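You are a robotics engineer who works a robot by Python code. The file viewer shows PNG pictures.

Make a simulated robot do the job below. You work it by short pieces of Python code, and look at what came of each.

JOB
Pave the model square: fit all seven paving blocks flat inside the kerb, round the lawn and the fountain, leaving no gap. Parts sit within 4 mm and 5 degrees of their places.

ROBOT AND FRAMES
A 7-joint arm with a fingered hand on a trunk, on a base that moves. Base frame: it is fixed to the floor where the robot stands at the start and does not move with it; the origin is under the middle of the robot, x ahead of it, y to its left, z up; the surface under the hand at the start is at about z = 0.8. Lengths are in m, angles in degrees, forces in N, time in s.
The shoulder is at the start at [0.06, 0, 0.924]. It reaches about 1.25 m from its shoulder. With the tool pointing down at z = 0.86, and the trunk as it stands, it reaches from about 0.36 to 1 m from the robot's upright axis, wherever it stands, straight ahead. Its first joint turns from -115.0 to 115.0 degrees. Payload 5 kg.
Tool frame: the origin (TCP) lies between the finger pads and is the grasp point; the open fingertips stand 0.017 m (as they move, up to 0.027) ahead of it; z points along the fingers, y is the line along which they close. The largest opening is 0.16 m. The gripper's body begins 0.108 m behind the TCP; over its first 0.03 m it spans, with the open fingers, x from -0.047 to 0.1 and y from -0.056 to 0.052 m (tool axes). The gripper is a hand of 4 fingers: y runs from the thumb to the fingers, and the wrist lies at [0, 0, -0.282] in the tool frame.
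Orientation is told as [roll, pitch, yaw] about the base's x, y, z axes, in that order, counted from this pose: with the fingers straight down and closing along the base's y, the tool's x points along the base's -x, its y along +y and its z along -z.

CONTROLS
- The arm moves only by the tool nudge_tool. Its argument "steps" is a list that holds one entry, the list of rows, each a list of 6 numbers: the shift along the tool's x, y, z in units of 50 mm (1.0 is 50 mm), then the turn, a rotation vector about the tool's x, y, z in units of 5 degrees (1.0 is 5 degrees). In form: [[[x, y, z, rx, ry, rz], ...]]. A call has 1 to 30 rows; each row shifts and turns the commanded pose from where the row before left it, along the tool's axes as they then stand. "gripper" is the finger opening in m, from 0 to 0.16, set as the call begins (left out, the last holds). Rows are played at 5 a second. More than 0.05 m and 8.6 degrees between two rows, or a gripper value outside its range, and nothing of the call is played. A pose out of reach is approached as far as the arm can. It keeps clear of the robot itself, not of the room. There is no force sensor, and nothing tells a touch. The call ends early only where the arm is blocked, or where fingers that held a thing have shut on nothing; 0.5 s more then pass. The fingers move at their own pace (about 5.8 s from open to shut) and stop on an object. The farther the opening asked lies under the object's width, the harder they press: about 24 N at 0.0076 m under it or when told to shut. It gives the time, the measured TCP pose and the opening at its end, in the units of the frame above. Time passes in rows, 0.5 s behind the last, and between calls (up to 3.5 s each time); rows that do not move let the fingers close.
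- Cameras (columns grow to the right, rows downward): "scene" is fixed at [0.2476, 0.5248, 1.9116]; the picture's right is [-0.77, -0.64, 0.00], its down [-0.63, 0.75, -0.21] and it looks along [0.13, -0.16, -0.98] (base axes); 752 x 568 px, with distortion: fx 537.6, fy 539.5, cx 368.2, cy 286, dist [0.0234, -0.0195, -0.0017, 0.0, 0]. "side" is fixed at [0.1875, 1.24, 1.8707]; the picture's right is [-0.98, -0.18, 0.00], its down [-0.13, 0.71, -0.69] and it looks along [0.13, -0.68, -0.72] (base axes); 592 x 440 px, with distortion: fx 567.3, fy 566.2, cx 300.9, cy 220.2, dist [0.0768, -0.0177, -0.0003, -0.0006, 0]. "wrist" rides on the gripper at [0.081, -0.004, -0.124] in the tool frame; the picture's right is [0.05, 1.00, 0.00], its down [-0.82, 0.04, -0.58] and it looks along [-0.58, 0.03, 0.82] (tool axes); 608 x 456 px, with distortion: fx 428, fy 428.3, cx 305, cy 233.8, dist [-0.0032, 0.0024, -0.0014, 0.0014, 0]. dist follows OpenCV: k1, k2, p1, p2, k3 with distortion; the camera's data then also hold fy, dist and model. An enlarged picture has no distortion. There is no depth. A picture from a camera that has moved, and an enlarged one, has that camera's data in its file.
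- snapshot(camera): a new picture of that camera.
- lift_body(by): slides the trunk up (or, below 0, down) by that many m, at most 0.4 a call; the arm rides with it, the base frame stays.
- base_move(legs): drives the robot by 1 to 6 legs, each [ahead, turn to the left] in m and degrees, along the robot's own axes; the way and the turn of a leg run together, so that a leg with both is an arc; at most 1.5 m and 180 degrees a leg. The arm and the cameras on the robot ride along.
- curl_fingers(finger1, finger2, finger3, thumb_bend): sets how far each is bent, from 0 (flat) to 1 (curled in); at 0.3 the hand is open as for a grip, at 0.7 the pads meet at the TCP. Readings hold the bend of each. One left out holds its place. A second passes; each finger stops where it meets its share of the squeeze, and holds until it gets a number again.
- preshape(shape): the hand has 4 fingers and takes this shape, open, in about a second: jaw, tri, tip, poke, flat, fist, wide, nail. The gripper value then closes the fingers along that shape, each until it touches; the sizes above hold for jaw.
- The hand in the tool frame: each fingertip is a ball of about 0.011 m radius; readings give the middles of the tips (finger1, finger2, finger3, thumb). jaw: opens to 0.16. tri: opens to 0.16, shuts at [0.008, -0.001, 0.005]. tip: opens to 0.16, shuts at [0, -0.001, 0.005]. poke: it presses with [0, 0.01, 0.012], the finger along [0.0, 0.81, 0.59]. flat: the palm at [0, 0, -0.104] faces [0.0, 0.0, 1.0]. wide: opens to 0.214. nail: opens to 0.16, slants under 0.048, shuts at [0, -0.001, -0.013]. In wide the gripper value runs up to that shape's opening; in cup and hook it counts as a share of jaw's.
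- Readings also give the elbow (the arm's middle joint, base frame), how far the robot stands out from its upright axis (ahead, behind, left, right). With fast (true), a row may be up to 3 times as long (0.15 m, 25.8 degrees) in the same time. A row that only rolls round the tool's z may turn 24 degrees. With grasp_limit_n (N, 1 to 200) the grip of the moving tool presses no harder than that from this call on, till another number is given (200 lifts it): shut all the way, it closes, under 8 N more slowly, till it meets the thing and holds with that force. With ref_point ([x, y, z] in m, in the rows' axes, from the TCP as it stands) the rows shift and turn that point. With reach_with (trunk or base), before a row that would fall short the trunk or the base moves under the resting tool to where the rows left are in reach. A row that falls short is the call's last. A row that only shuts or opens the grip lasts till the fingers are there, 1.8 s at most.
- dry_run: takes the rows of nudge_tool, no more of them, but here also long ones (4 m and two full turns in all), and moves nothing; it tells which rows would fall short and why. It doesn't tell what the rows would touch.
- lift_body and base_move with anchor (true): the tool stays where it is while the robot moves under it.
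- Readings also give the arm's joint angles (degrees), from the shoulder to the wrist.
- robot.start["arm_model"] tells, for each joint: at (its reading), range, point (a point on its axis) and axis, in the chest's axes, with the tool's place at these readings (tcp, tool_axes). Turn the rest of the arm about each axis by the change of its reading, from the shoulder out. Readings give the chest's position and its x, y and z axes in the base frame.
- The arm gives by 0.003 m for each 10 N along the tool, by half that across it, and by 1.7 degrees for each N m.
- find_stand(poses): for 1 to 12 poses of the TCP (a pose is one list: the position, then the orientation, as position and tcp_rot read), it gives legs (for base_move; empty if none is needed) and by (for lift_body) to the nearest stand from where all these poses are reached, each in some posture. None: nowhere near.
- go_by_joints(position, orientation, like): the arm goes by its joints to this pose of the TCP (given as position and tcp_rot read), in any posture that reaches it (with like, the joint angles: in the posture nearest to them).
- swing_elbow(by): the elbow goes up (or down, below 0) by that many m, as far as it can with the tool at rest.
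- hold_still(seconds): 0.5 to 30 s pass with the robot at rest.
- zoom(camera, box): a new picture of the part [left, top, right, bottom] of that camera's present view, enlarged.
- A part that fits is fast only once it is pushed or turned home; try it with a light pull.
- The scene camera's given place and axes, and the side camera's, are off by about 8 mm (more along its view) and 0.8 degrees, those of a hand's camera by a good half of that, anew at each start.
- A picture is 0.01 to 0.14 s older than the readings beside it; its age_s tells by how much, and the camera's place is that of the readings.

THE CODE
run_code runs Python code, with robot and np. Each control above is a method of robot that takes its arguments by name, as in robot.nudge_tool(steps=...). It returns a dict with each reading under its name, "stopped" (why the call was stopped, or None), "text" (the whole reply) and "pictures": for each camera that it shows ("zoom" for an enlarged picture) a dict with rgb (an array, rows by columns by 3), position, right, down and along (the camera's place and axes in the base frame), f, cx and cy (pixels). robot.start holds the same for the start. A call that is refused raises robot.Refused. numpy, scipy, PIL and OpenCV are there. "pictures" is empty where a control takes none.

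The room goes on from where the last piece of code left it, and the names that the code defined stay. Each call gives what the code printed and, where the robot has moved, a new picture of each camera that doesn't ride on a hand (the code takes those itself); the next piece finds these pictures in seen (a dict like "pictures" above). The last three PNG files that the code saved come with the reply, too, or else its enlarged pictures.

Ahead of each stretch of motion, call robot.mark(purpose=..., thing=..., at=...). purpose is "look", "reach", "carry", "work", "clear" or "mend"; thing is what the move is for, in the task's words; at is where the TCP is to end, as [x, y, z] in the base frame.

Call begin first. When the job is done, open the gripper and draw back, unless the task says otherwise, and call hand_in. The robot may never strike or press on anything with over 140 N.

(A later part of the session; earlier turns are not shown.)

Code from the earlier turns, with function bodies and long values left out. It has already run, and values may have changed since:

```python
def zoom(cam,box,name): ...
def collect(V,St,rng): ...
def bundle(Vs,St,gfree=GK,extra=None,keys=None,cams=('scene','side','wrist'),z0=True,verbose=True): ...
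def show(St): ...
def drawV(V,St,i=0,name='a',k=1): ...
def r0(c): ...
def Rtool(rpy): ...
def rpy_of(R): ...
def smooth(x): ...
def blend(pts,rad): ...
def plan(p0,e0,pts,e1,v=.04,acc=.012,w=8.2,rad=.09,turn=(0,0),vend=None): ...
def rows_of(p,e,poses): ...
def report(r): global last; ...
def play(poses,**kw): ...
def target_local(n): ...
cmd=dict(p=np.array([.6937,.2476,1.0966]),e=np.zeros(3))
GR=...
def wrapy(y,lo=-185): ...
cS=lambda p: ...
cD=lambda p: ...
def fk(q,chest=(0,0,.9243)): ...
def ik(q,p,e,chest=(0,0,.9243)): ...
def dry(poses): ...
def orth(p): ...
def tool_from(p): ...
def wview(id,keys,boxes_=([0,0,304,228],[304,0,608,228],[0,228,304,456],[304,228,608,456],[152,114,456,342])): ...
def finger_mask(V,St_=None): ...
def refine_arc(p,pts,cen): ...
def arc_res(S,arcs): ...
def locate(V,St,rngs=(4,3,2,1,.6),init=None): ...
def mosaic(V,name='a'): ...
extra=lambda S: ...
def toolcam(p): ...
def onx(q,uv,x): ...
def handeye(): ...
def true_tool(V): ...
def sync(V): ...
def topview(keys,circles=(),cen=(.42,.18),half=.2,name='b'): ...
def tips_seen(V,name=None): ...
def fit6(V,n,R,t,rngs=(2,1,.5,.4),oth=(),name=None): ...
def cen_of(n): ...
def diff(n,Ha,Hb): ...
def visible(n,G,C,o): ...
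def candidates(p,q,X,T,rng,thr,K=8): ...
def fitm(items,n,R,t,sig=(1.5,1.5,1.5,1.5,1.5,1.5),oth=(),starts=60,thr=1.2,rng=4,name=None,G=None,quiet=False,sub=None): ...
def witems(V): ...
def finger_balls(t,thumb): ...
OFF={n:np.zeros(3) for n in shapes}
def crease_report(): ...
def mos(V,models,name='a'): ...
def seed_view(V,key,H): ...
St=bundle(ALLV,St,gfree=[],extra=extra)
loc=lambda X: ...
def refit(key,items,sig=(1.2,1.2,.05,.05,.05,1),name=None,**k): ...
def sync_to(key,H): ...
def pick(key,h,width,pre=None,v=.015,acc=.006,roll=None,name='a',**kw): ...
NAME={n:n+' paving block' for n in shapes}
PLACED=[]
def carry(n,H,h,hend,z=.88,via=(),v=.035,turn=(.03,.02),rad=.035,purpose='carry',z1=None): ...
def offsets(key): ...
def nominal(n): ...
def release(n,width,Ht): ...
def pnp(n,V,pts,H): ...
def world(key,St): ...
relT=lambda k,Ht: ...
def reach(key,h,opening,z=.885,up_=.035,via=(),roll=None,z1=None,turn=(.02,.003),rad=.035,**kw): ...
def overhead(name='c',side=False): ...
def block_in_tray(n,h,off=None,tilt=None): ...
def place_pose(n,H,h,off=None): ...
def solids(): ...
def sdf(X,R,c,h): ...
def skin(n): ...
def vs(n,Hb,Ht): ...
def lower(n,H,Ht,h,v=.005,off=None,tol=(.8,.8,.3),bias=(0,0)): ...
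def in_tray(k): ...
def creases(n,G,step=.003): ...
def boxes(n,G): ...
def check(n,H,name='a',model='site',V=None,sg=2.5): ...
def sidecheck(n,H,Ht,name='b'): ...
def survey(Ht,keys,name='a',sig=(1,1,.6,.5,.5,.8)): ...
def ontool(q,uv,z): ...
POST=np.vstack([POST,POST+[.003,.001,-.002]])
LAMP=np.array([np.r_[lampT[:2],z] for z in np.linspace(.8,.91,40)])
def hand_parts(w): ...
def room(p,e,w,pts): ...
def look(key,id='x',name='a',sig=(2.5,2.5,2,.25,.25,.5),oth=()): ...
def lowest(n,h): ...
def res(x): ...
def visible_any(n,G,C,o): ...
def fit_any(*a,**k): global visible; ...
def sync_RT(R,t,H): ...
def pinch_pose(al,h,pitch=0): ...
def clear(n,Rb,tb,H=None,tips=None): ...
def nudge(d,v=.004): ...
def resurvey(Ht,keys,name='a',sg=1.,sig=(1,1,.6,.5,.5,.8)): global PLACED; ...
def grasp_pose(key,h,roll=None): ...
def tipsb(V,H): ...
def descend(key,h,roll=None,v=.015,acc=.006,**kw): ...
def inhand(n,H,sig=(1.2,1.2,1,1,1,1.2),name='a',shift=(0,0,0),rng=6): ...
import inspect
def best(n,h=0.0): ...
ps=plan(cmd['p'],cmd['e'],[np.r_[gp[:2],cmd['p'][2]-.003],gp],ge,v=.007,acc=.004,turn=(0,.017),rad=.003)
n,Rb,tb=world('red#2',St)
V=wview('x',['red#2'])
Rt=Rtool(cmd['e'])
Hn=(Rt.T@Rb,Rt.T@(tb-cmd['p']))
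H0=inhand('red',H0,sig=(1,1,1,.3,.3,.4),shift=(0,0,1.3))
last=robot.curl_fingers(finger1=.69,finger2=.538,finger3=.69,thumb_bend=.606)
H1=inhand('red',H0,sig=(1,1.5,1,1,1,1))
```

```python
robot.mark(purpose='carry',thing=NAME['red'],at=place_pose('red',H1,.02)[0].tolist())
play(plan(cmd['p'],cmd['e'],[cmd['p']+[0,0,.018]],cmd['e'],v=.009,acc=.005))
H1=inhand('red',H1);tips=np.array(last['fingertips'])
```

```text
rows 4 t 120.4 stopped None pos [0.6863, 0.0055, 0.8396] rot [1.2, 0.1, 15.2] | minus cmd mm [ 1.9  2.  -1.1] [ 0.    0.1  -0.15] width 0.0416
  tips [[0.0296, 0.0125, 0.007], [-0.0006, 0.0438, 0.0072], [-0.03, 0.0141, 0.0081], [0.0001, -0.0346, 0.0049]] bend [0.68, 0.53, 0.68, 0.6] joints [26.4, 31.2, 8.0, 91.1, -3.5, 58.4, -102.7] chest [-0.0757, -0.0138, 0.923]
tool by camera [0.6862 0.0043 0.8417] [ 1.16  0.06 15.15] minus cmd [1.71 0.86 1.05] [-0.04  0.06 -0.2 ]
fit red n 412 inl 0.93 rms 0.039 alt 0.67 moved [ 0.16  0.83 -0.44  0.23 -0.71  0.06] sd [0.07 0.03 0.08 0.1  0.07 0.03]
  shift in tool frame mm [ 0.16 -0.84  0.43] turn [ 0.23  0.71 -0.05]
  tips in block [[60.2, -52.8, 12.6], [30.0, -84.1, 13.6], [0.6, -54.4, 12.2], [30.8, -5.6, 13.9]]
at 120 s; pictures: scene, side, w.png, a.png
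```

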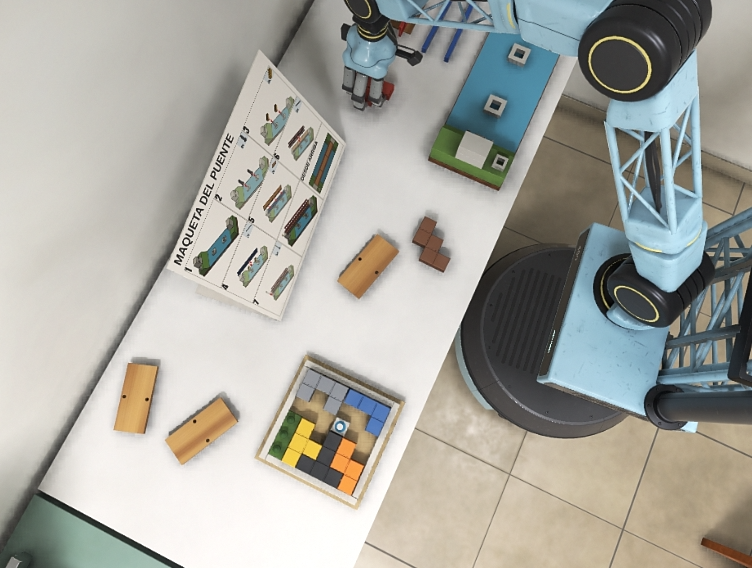

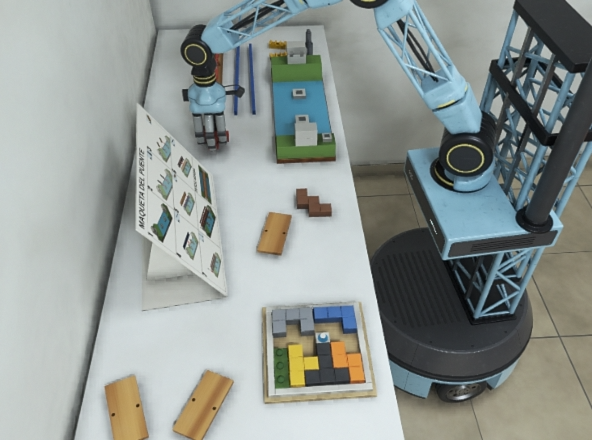

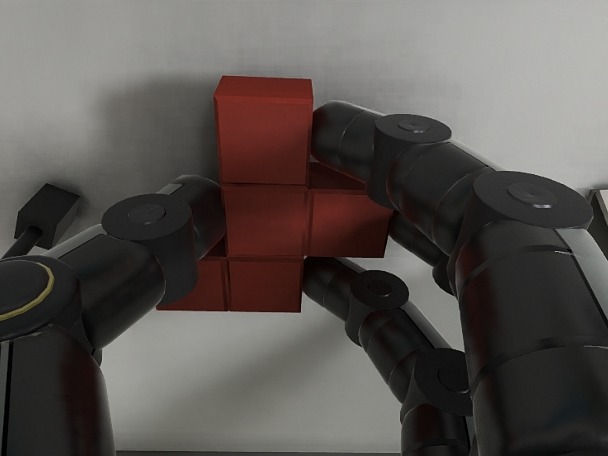

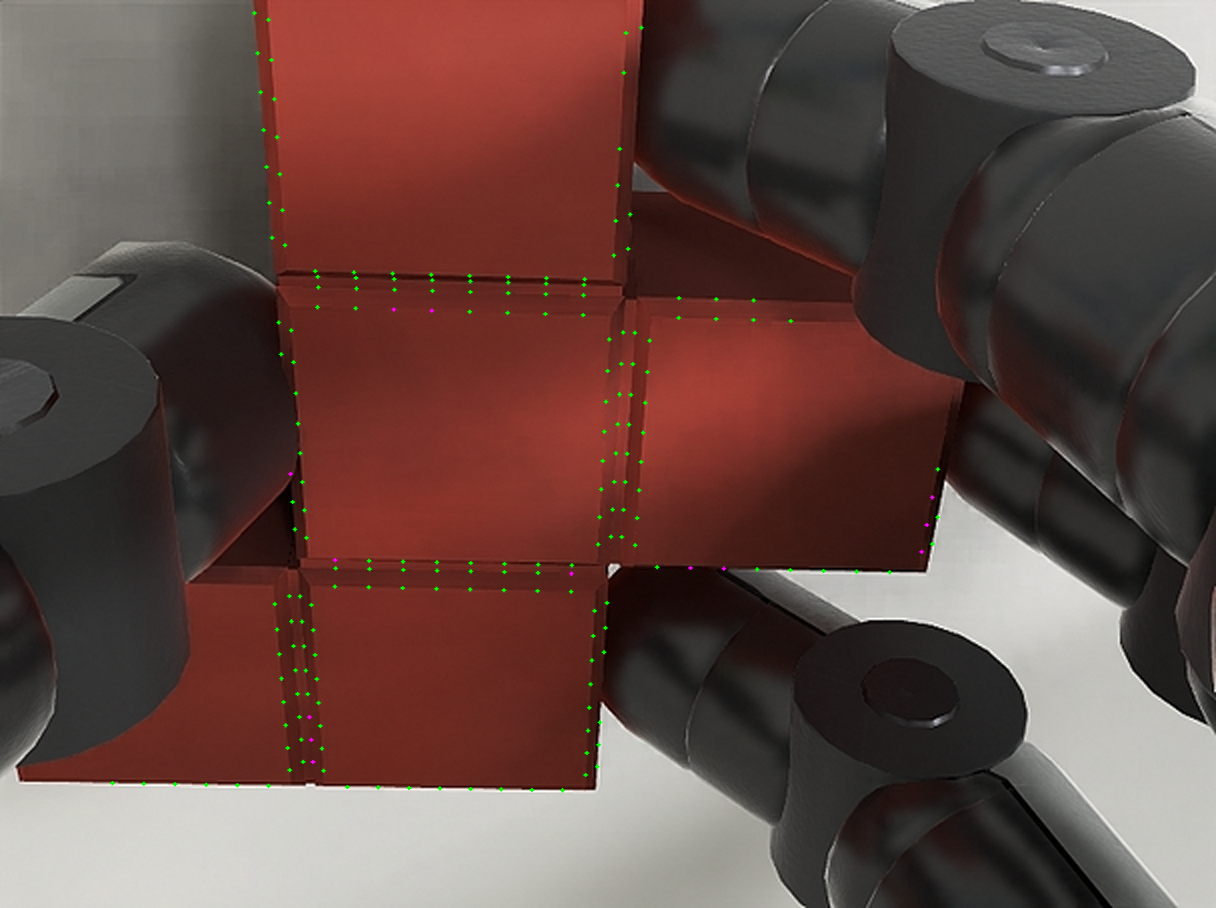

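```python
pp,pe=place_pose('red',H1,.031);print(pp,pe)
ps=plan(cmd['p'],cmd['e'],[np.r_[cmd['p'][:2],.878],[.565,.05,.882],np.r_[pp[:2],.885],pp],pe,v=.04,acc=.011,rad=.045,turn=(.07,.015));print(len(ps))
m=[min(min(room(p,e,.075,Q).values()) for p,e in ps) for Q in(POST,LAMP)];print(m)
assert len(ps)<=30 and m[0]>40
t=robot.dry_run(steps=[rows_of(cmd['p'],cmd['e'],ps)])['text'];assert t.startswith('every row'),t
play(ps)
V,H2,Ht=check('red',H1)
```

```text
[0.3284 0.6068 0.862 ] [   1.4475   -0.6386 -165.2648]
30
[54, 18]
rows 30 t 127.0 stopped None pos [0.331, 0.6088, 0.8615] rot [1.6, -0.7, -165.2] | minus cmd mm [ 2.6  2.  -0.5] [ 0.15 -0.06  0.06] width 0.0416
  tips [[0.0296, 0.0125, 0.007], [0.0003, 0.0432, 0.0066], [-0.03, 0.0141, 0.0081], [0.0001, -0.0346, 0.0049]] bend [0.68, 0.53, 0.68, 0.6] joints [-26.0, 30.7, 19.5, 90.4, -11.6, 62.5, 143.9] chest [-0.0758, -0.0136, 0.9228]
tool by camera [0.3313 0.6091 0.8627] [   1.55   -0.72 -165.18] minus cmd [2.92 2.3  0.67] [ 0.11 -0.08  0.08]
fit red n 411 inl 0.92 rms 0.026 alt 0.67 moved [ 0.02  0.05  0.01 -0.   -0.01  0.01] sd [0.07 0.03 0.07 0.09 0.07 0.03]
  shift in tool frame mm [ 0.02 -0.05 -0.02] turn [-0.    0.01 -0.01]
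fit site n 1082 inl 0.62 rms 0.058 alt 0.78 moved [ 5.98  3.21 -0.38  0.01  0.02  0.01] sd [0.03 0.05 0.04 0.03 0.02 0.01]
red vs place: mm [-6.81 -3.2  31.34] turn [0.15 0.08 0.14]
  block gaps {} tip gaps {}
at 127 s; pictures: scene, side, w.png, a.png
```

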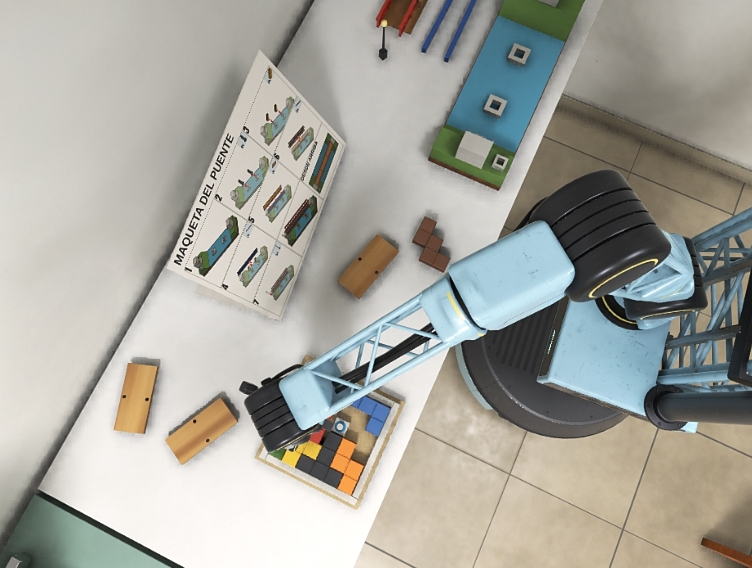

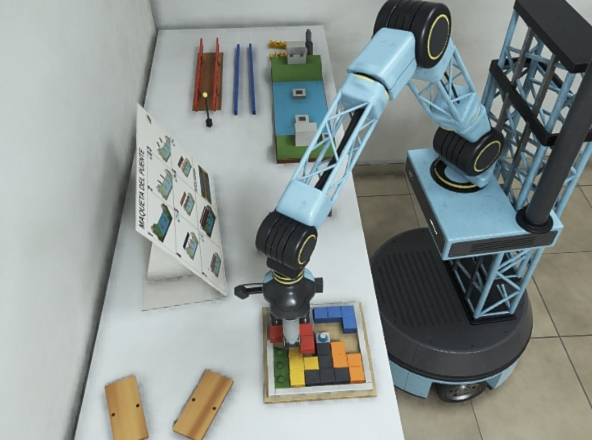

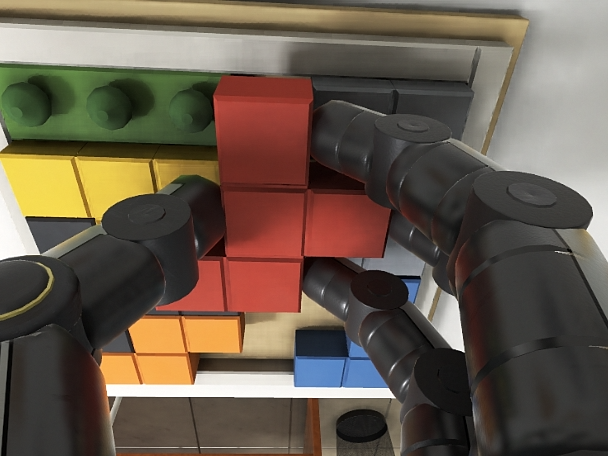

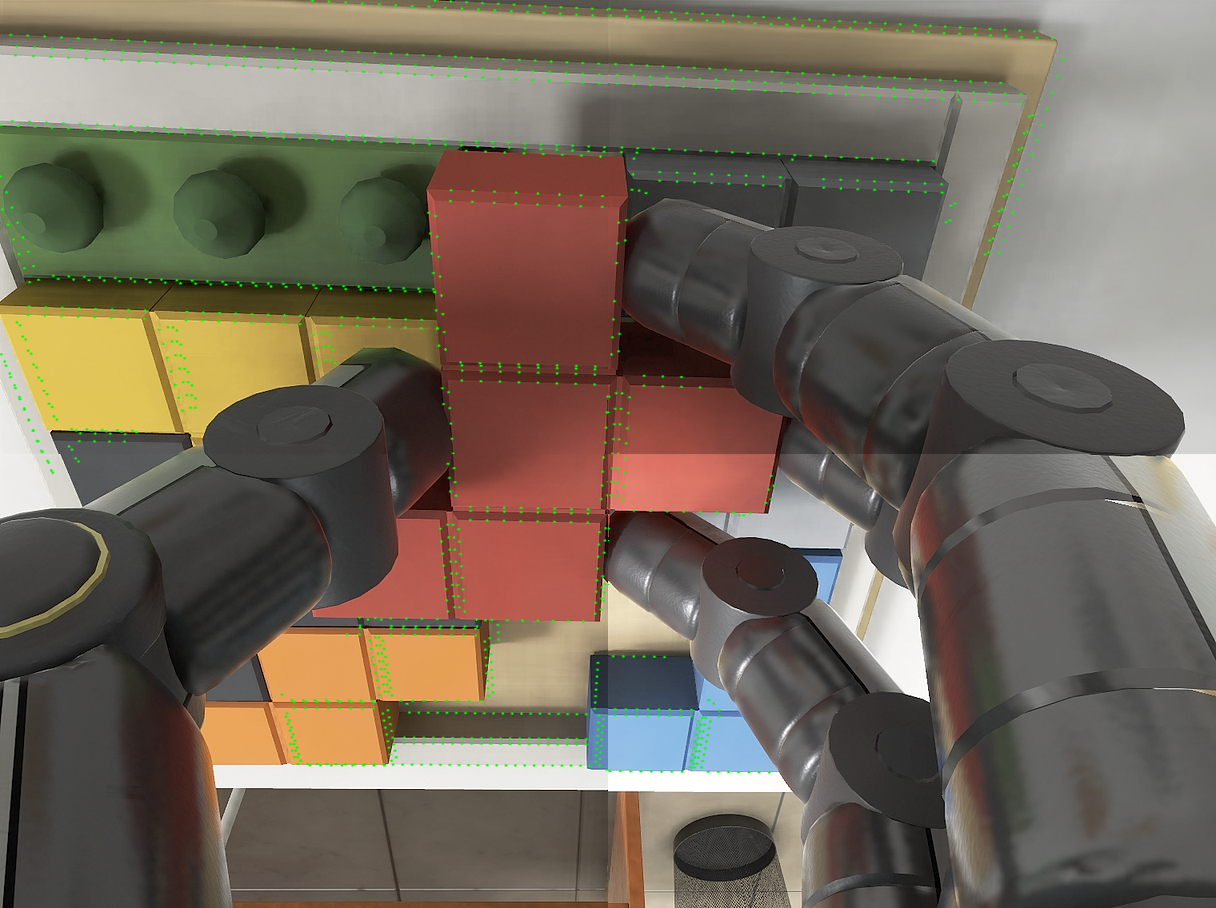

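```python
def sitefit(V,Ht,oth,offs,sg=1.):
    out=[]
    for d in offs:
        Hc=fitm(witems(V),'site',Ht[0],Ht[1]+Ht[0]@np.r_[d,0]/1000,sig=(sg,sg,sg,.05,.05,.12),oth=oth,starts=200,rng=4);out.append(((abs(fitm.last[1])<2*fitm.last[5]).mean(),Hc))
    return max(out,key=lambda x:x[0])[1]
Ht=sitefit(V,Ht,[('red',*H2)],[(0,-1.5),(0,-3),(0,-4.5)])
mos(V,[('site',*Ht),('red',*H2)],'a');vs('red',H2,Ht)
```

```text
fit site n 1049 inl 0.79 rms 0.063 alt 0.86 moved [-0.04 -1.12  0.08  0.03  0.03  0.01] sd [0.03 0.02 0.04 0.03 0.02 0.01]
fit site n 1049 inl 0.79 rms 0.063 alt 0.87 moved [-0.04  0.37  0.07  0.03  0.03  0.01] sd [0.03 0.02 0.04 0.03 0.02 0.01]
fit site n 1050 inl 0.79 rms 0.063 alt 0.88 moved [-0.04  1.87  0.07  0.02  0.03  0.01] sd [0.03 0.02 0.04 0.03 0.02 0.01]
red vs place: mm [-6.78 -0.54 31.23] turn [0.12 0.05 0.13]
at 127 s; pictures: a.png
```

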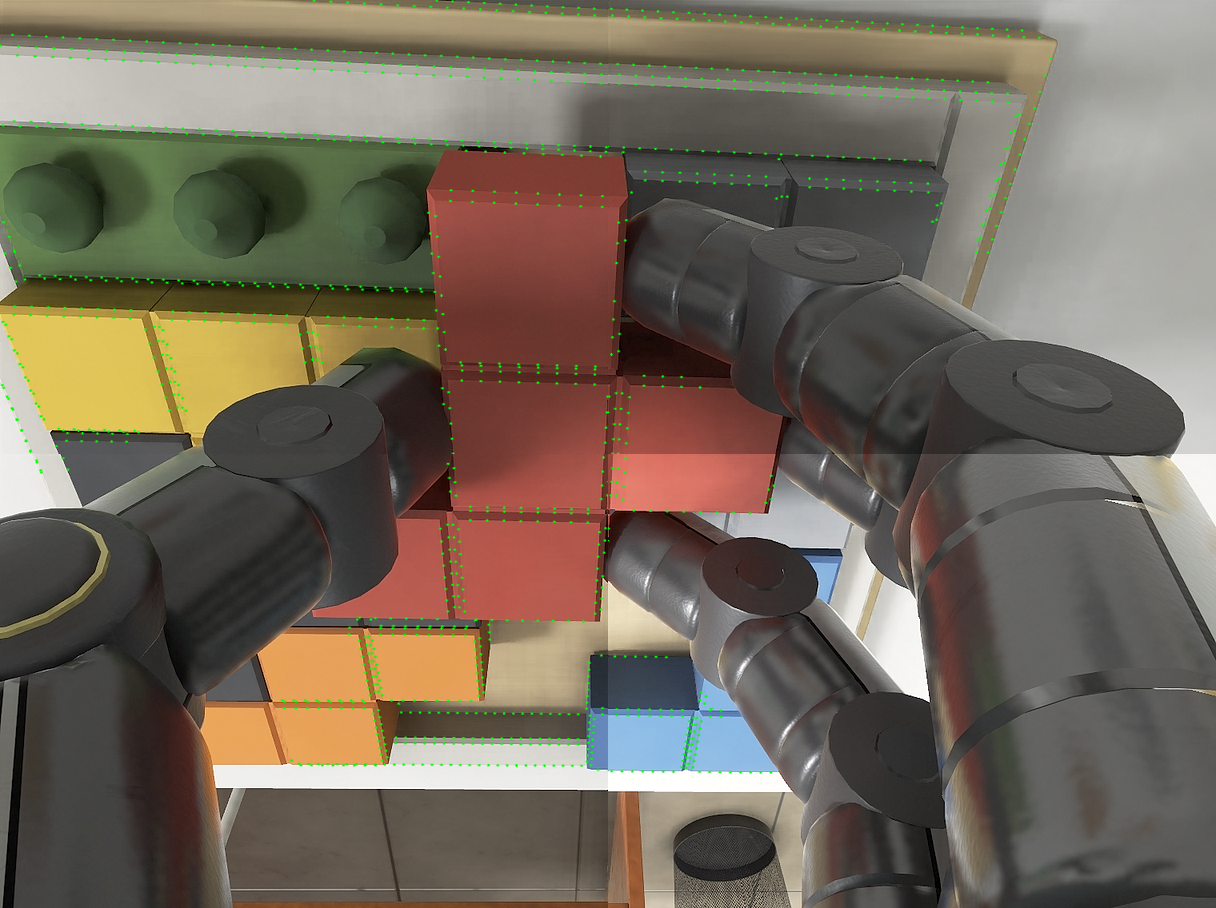

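```python
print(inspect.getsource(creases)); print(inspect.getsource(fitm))
for key in PLACED:
    n,R,t=relT(key,Ht);oth=[relT(k,Ht) for k in PLACED if k!=key]+[('tray',*Ht),('red',*H2)]
    try:
        Hk=fitm(witems(V),n,R,t,sig=(1.2,1.2,.1,.05,.05,.6),oth=oth,starts=300);vs(n,Hk,Ht);print('      was',offsets(key).round(2))
    except Exception as ex: print(key,ex)
Hk=fitm(witems(V),'tray',*Ht,sig=(1.2,1.2,1,.05,.05,.2),oth=[relT(k,Ht) for k in PLACED]+[('red',*H2)],starts=300)
z=zoom('wrist',[0,40,240,220],'c')
```

```text
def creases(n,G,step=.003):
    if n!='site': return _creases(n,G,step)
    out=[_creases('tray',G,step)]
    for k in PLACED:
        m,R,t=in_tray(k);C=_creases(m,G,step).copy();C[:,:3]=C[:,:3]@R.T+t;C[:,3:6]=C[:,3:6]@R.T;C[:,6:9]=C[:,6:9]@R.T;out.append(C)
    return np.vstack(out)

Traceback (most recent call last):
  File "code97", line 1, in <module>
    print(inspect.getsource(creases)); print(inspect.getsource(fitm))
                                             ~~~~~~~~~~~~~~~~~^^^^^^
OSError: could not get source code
at 127 s; pictures: none, as the robot has not moved
```

```python
for key in PLACED:
    n,R,t=relT(key,Ht);oth=[relT(k,Ht) for k in PLACED if k!=key]+[('tray',*Ht),('red',*H2)]
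    try:
        Hk=fitm(witems(V),n,R,t,sig=(1.2,1.2,.1,.05,.05,.6),oth=oth,starts=300);vs(n,Hk,Ht);print('      was',offsets(key).round(2))
    except Exception as ex: print(key,ex)
Hk=fitm(witems(V),'tray',*Ht,sig=(1.2,1.2,1,.05,.05,.2),oth=[relT(k,Ht) for k in PLACED]+[('red',*H2)],starts=300)
z=zoom('wrist',[0,40,240,220],'c')
```

```text
fit black n 32 inl 0.84 rms 0.055 alt 0.86 moved [ 0.03 -0.14  0.01  0.   -0.   -0.01] sd [0.12 0.14 0.1  0.05 0.05 0.12]
black vs place: mm [-0.75  0.12  0.01] turn [ 0.   -0.    0.73]
      was [-0.79  0.26  0.73]
fit orange n 178 inl 0.88 rms 0.04 alt 0.7 moved [-0.06 -0.    0.03  0.    0.01 -0.04] sd [0.12 0.04 0.09 0.05 0.05 0.09]
orange vs place: mm [-1.17  0.17  0.03] turn [0.   0.01 0.49]
      was [-1.11  0.18  0.53]
fit blue n 108 inl 0.76 rms 0.06 alt 0.68 moved [-0.11 -0.09 -0.   -0.01 -0.    0.02] sd [0.08 0.15 0.1  0.05 0.05 0.19]
blue vs place: mm [ 0.34 -0.6  -0.  ] turn [-0.    0.01 -0.21]
      was [ 0.43 -0.71 -0.24]
fit grey n 40 inl 0.92 rms 0.03 alt 0.6 moved [-0.08  0.43  0.    0.    0.    0.01] sd [0.05 0.13 0.1  0.05 0.05 0.12]
grey vs place: mm [-1.14  0.02  0.  ] turn [0. 0. 0.]
      was [-1.06 -0.41 -0.01]
fit yellow n 133 inl 0.85 rms 0.038 alt 0.73 moved [-0.06  0.05  0.05 -0.    0.02 -0.01] sd [0.06 0.06 0.09 0.05 0.05 0.06]
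yellow vs place: mm [-0.14 -1.    0.05] turn [-0.02 -0.   -0.04]
      was [-0.08 -0.93 -0.02]
fit tray n 561 inl 0.82 rms 0.053 alt 0.96 moved [-0.04  0.27  0.11  0.    0.05 -0.02] sd [0.02 0.05 0.04 0.04 0.02 0.01]
at 127 s; pictures: c.png
```

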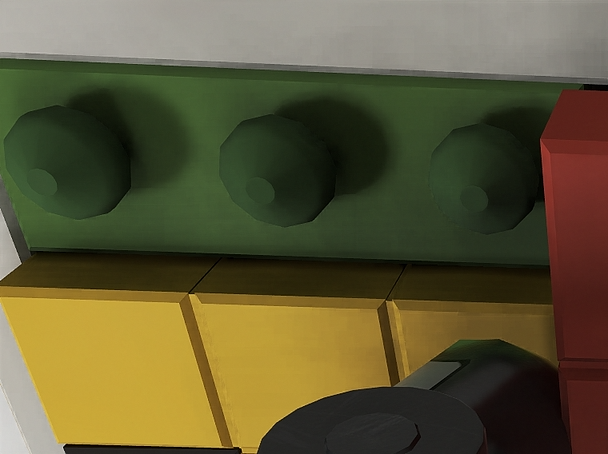

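```python
OFF['red']=np.array([-.8,-.25,.05])
lower('red',H2,Ht,.0242,v=.004)
V,H2,Ht=check('red',H2,sg=1.5)
```

```text
seen tool [0.334  0.6088 0.8622] [   1.57   -0.6  -165.17] minus cmd [5.64 2.04 0.25] [0.12 0.04 0.09]
rows 4 t 127.9 stopped None pos [0.326, 0.6082, 0.8548] rot [1.5, -0.8, -165.2] | minus cmd mm [-2.3  1.2 -0.4] [-0.07 -0.2  -0.03] width 0.0416
  tips [[0.0296, 0.0125, 0.007], [0.0003, 0.0432, 0.0066], [-0.03, 0.0141, 0.0081], [0.0001, -0.0346, 0.0049]] bend [0.68, 0.53, 0.68, 0.6] joints [-26.4, 30.7, 19.4, 91.6, -11.6, 61.4, 144.4] chest [-0.0757, -0.0135, 0.9228]
tool by camera [0.3256 0.6069 0.8563] [   1.55   -0.72 -165.17] minus cmd [-2.72 -0.13  1.06] [-0.02 -0.11 -0.  ]
fit red n 411 inl 0.92 rms 0.025 alt 0.67 moved [ 0.01  0.01  0.    0.03 -0.01  0.  ] sd [0.07 0.03 0.07 0.1  0.07 0.03]
  shift in tool frame mm [ 0.01 -0.01 -0.  ] turn [ 0.03  0.01 -0.  ]
fit site n 963 inl 0.81 rms 0.062 alt 0.88 moved [0.11 0.38 0.15 0.03 0.01 0.04] sd [0.02 0.02 0.04 0.03 0.02 0.01]
red vs place: mm [-0.93 -0.58 24.02] turn [0.1  0.09 0.12]
  block gaps {'black': 3.34, 'grey': 3.77, 'yellow': 3.21} tip gaps {'grey': 4.5, 'yellow': 4.0}
at 128 s; pictures: scene, side, w.png, a.png
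```

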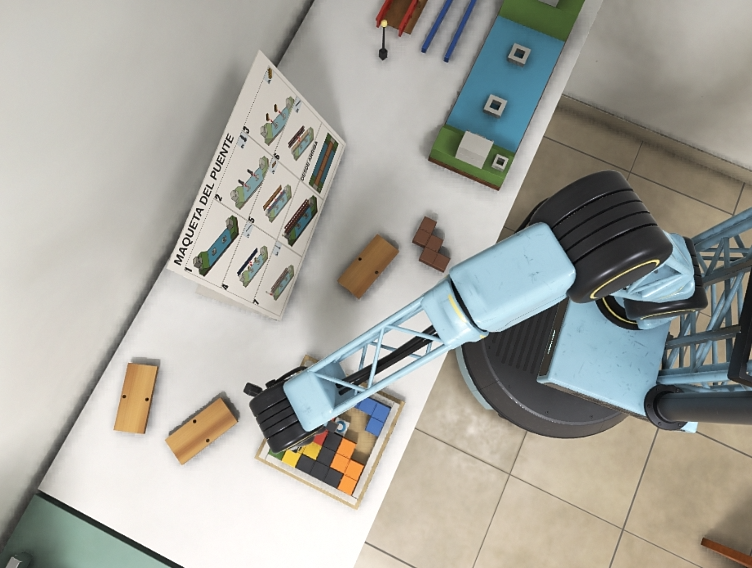

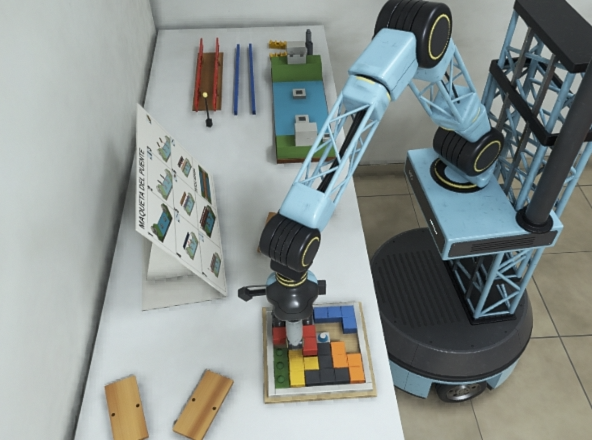

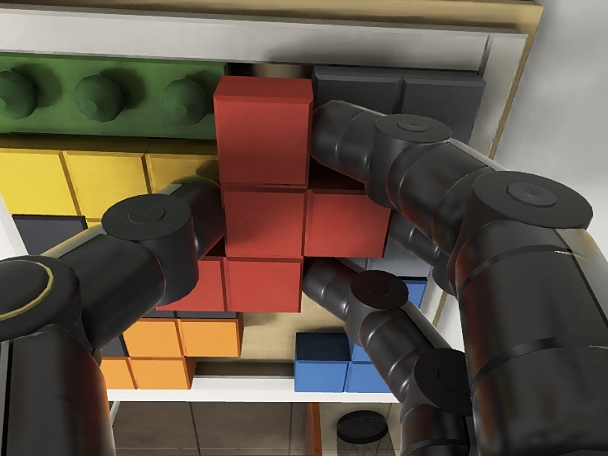

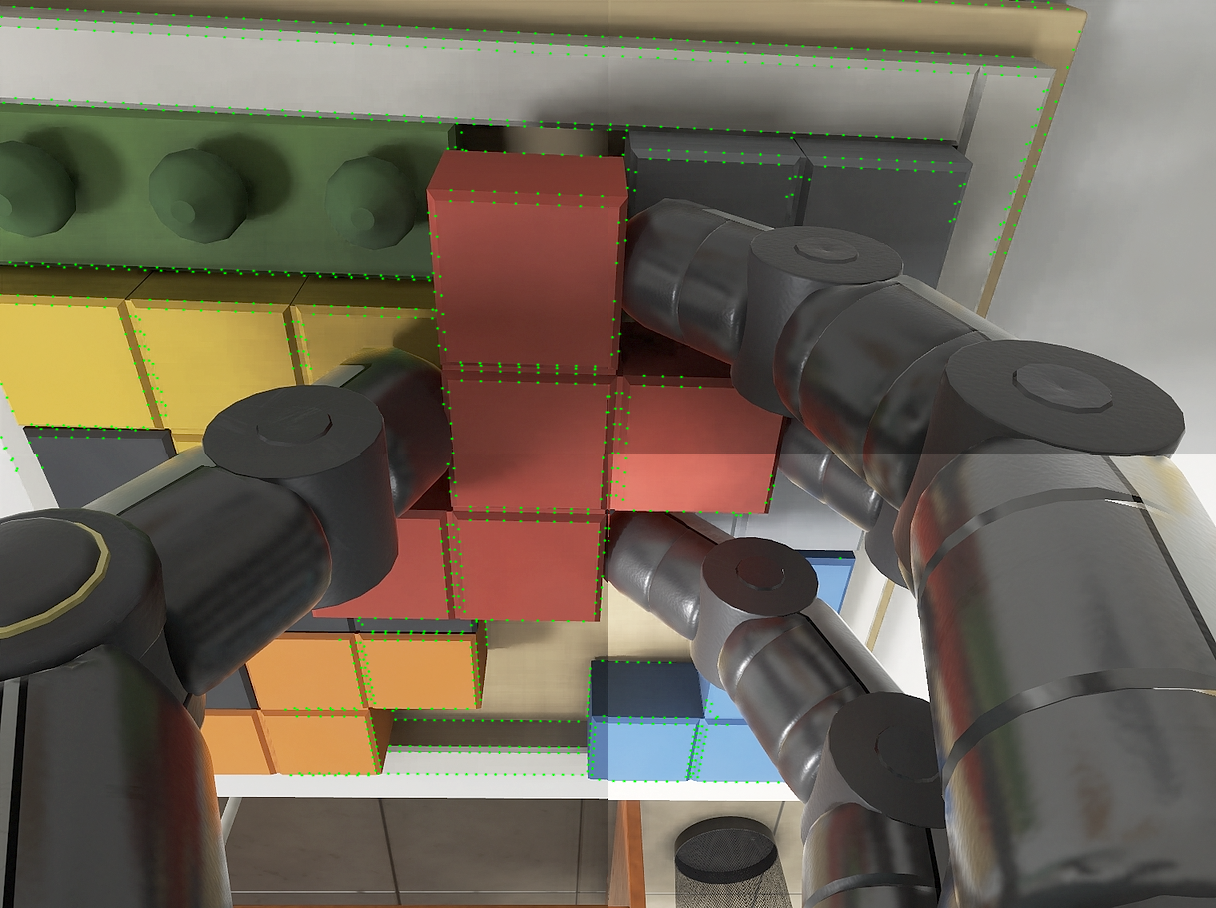

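```python
sync_to('tray',Ht);nudge([.1,.3,-4.6],v=.003)
V,H2,Ht=check('red',H2,sg=1.)
```

```text
seen tool [0.3283 0.6073 0.855 ] [   1.57   -0.57 -165.18] minus cmd [ 0.02  0.34 -0.18] [ 0.01  0.03 -0.01]
rows 3 t 129.0 stopped None pos [0.3255, 0.6077, 0.8518] rot [1.2, -0.6, -165.6] | minus cmd mm [-2.8  0.7  1.4] [-0.37 -0.03 -0.42] width 0.0425
  tips [[0.0302, 0.0153, 0.0076], [0.0004, 0.0462, 0.0056], [-0.0295, 0.0161, 0.0068], [0.0003, -0.0342, 0.0036]] bend [0.68, 0.52, 0.67, 0.6] joints [-26.3, 30.6, 19.3, 92.0, -11.5, 60.5, 144.7] chest [-0.0759, -0.0137, 0.9229]
tool by camera [0.3263 0.6075 0.8525] [   1.25   -0.67 -165.52] minus cmd [-2.05  0.48  2.03] [-0.33 -0.1  -0.34]
fit red n 426 inl 0.92 rms 0.034 alt 0.71 moved [ 0.38 -0.83 -0.48  1.52 -1.34  0.59] sd [0.07 0.03 0.07 0.09 0.07 0.03]
  shift in tool frame mm [0.39 0.82 0.51] turn [ 1.51  1.36 -0.57]
fit site n 962 inl 0.76 rms 0.065 alt 0.86 moved [-0.26  0.22 -1.06  0.05 -0.01  0.07] sd [0.02 0.02 0.04 0.03 0.02 0.01]
red vs place: mm [-1.    0.27 20.03] turn [-1.73  1.52  0.33]
  block gaps {'black': 0.42, 'grey': 0.11, 'yellow': 0.63} tip gaps {'grey': 0.8, 'yellow': 2.0}
at 129 s; pictures: scene, side, w.png, a.png
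```

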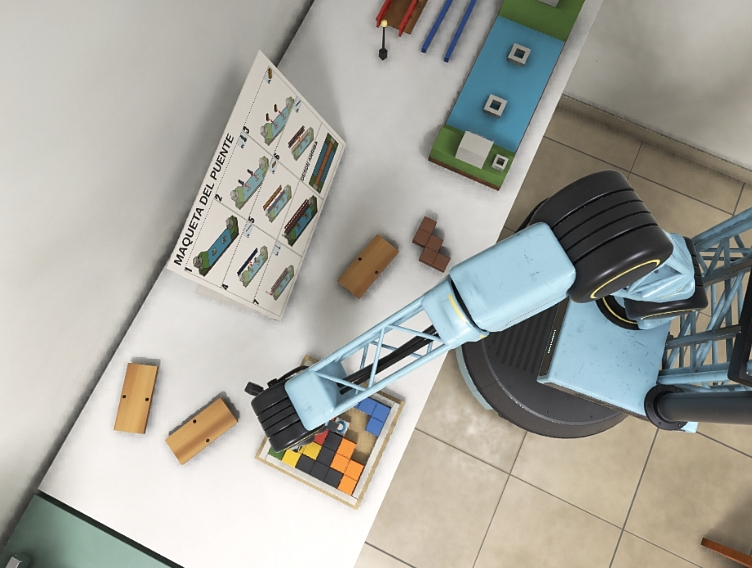

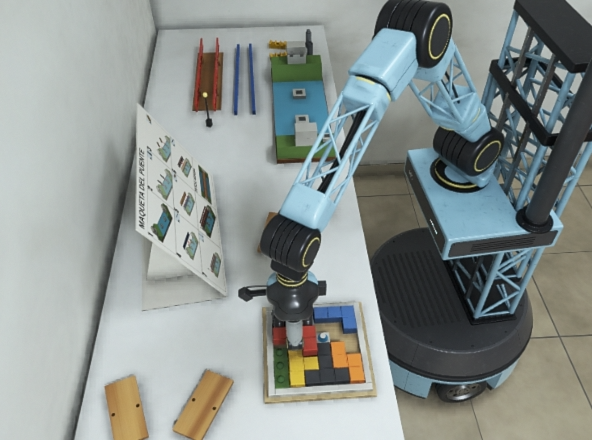

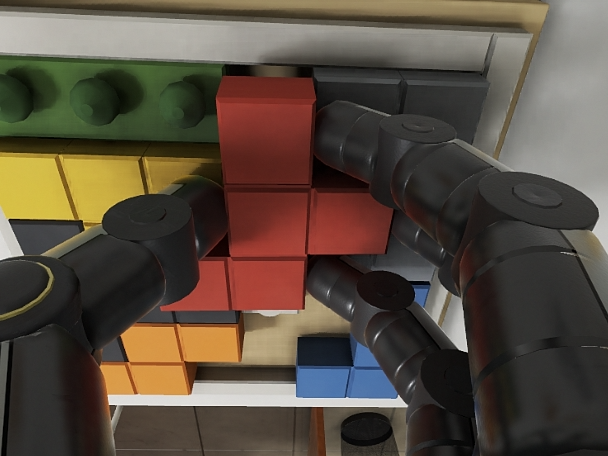

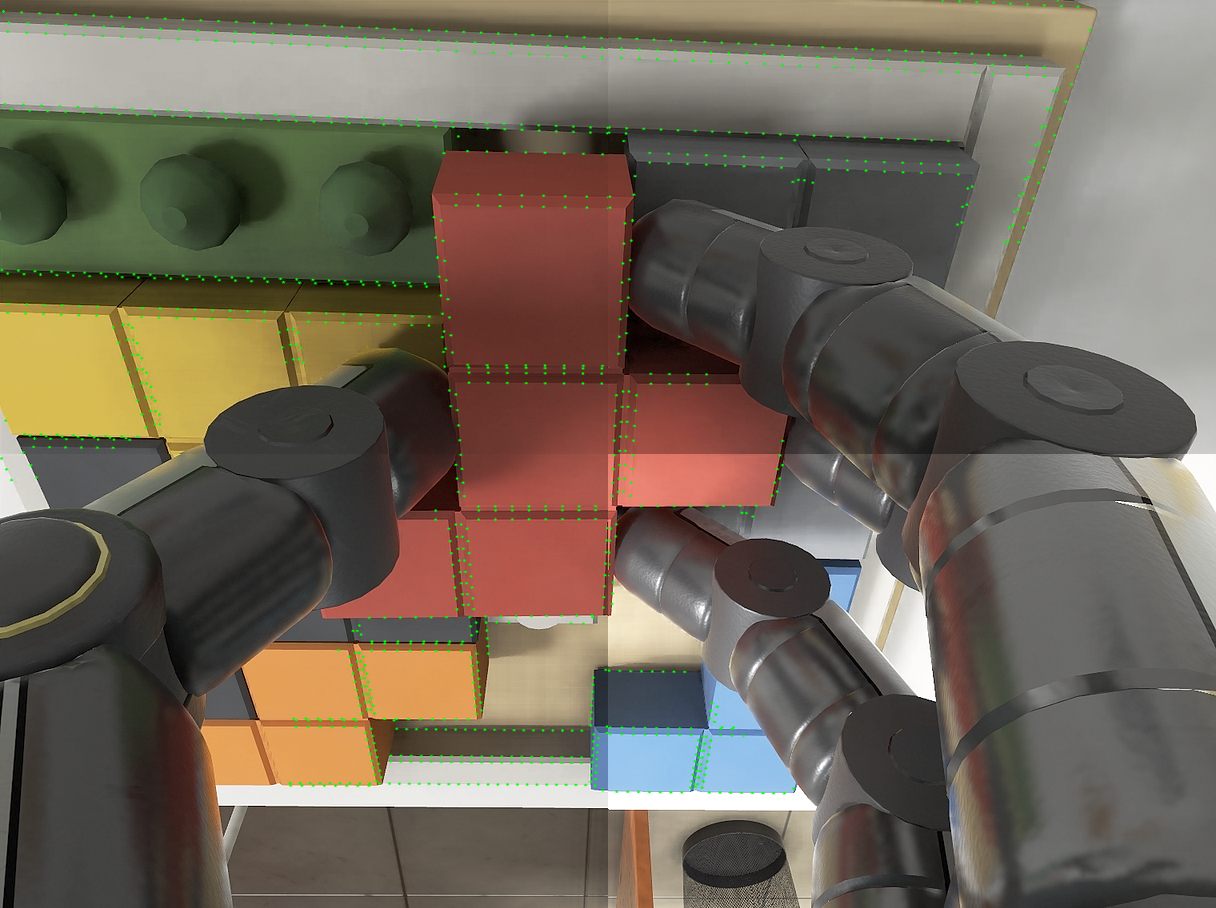

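```python
robot.mark(purpose='clear',thing=NAME['red'],at=cmd['p'].tolist())
last=robot.curl_fingers(finger1=.645,finger2=.495,finger3=.645,thumb_bend=.565);report(last)
St['pose']['red@']=nominal('red');PLACED.append('red@');Ht=resurvey(Ht,['red@'])
```

```text
t 130.2 stopped None pos [0.3256, 0.6091, 0.8519] rot [0.9, -0.6, -165.7] | minus cmd mm [-2.7  2.1  1.5] [-0.67 -0.03 -0.52] width 0.0615
  tips [[0.0301, 0.0207, 0.0072], [0.0003, 0.0514, 0.006], [-0.0299, 0.0207, 0.0071], [-0.001, -0.0482, 0.006]] bend [0.64, 0.49, 0.65, 0.54] joints [-26.3, 30.6, 19.3, 92.0, -11.3, 60.4, 144.6] chest [-0.0759, -0.0137, 0.9228]
tool by camera [0.3266 0.6093 0.8517] [   0.92   -0.53 -165.62] minus cmd [-1.69  2.28  1.3 ] [-0.66  0.04 -0.44]
fit site n 1364 inl 0.69 rms 0.072 alt 0.75 moved [ 0.54  1.   -0.43  0.11 -0.07  0.05] sd [0.02 0.02 0.03 0.03 0.02 0.01]
tool by camera [0.3266 0.6093 0.8517] [   0.92   -0.53 -165.62] minus cmd [-1.69  2.28  1.3 ] [-0.66  0.04 -0.44]
fit red n 426 inl 0.87 rms 0.031 alt 0.71 moved [ 1.04  0.96  0.37 -0.09 -0.13 -0.12] sd [0.08 0.04 0.1  0.11 0.09 0.03]
red vs place: mm [-1.04 -0.97  0.37] turn [ 0.09  0.13 -0.12]
at 130 s; pictures: scene, side, w.png, a.png
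```

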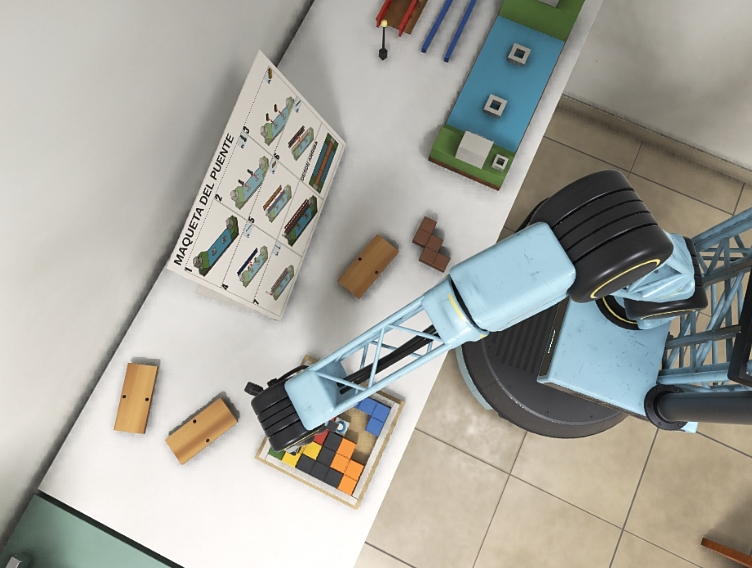

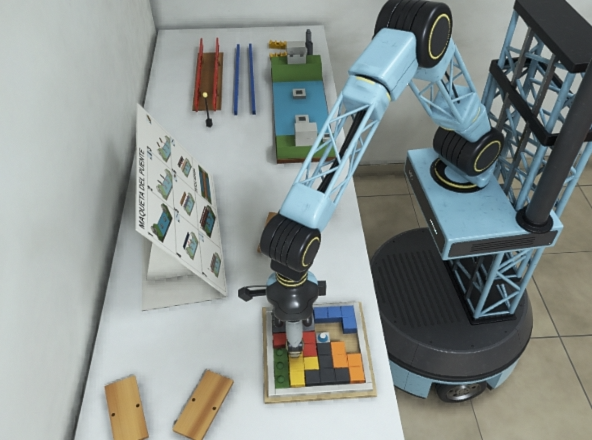

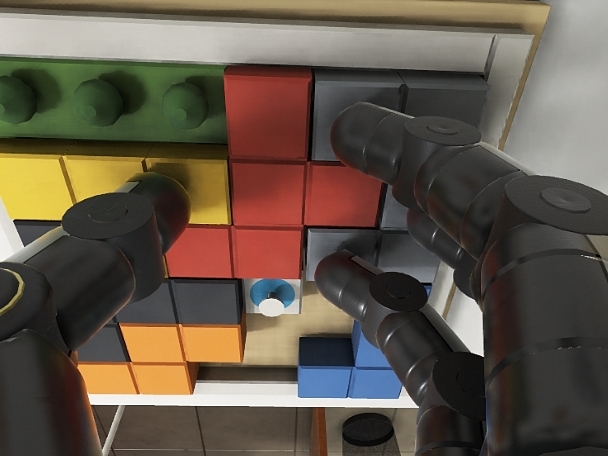

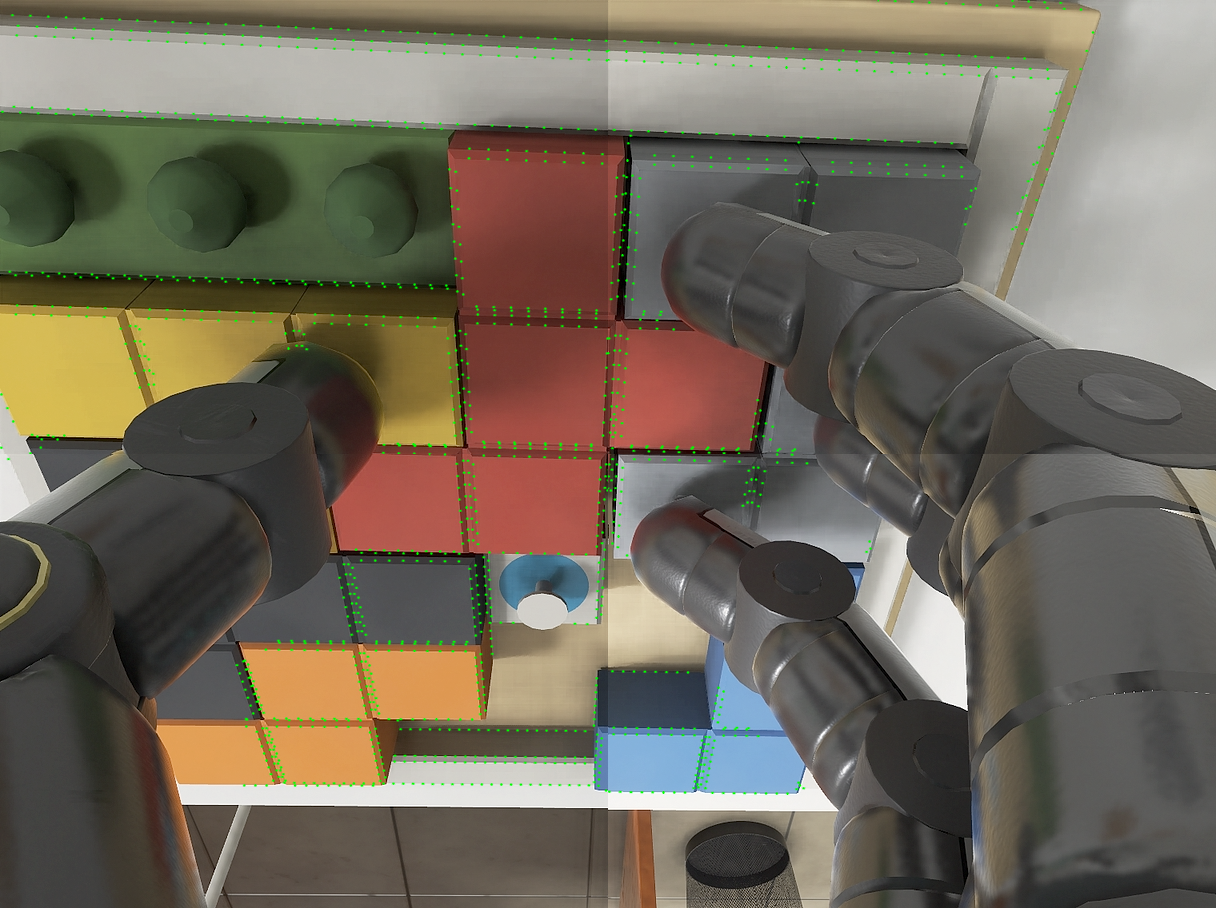

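```python
sync_to('tray',Ht)
cmd['p']=np.array([0.3283,0.6070,0.8504]);cmd['e']=np.array([1.57,-.57,-165.18])   # unloaded command (tips were resting)
ps_=zoom('scene',[370,197,494,291],None);refit('brown#4',[(ps_,cS(ps_),None)])
GR['brown']=((1.28,1.03),180,2,'jaw')
gp,ge=grasp_pose('brown#4',.015,1.2);hov=gp+[0,0,.035];print(gp,ge)
ps=plan(cmd['p'],cmd['e'],[np.r_[cmd['p'][:2],.885],np.r_[hov[:2],.885],hov],ge,rad=.035,turn=(.015,.005));print(len(ps))
print(min(min(room(p,e,.085,POST).values()) for p,e in ps))
t=robot.dry_run(steps=[rows_of(cmd['p'],cmd['e'],(ps+[(gp,ge)])[-30:])])['text'];assert t.startswith('every row') and len(ps)<=30,t
robot.mark(purpose='reach',thing=NAME['brown'],at=gp.tolist())
play(ps,gripper=.084)
V,H=look('brown#4')
```

```text
seen tool [0.3282 0.608  0.8519] [   1.14   -0.43 -165.6 ] minus cmd [-0.1   0.99  1.49] [-0.43  0.14 -0.42]
fit brown n 351 inl 0.87 rms 0.034 alt 0.78 moved [ 0.   -0.   -0.   -0.01 -0.   -0.  ] sd [0.03 0.03 0.05 0.05 0.05 0.04]
brown#4 [   0.3933    0.1667 -167.0071]
[0.3538 0.1974 0.8222] [ 1.2     0.     12.9929]
27
116
rows 27 t 136.0 stopped None pos [0.3496, 0.1972, 0.8556] rot [1.2, -0.1, 12.6] | minus cmd mm [-4.2 -0.2 -1.6] [ 0.   -0.1  -0.39] width 0.0828
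  tips [[0.0305, 0.0514, 0.0056], [0.0003, 0.0514, 0.006], [-0.0301, 0.0521, 0.0069], [0.0004, -0.0538, 0.0043]] bend [0.49, 0.49, 0.49, 0.49] joints [24.7, 0.7, 31.3, 132.8, 1.2, 46.2, -76.8] chest [-0.0759, -0.0137, 0.9228]
tool by camera [0.3476 0.1966 0.8559] [ 1.27 -0.02 12.64] minus cmd [-6.22 -0.8  -1.23] [ 0.07 -0.02 -0.36]
fit brown n 591 inl 0.65 rms 0.047 alt 0.85 moved [-4.93  0.79  0.98  0.09  0.02  0.33] sd [0.06 0.04 0.09 0.12 0.08 0.06]
at 136 s; pictures: scene, side, w.png, a.png
```

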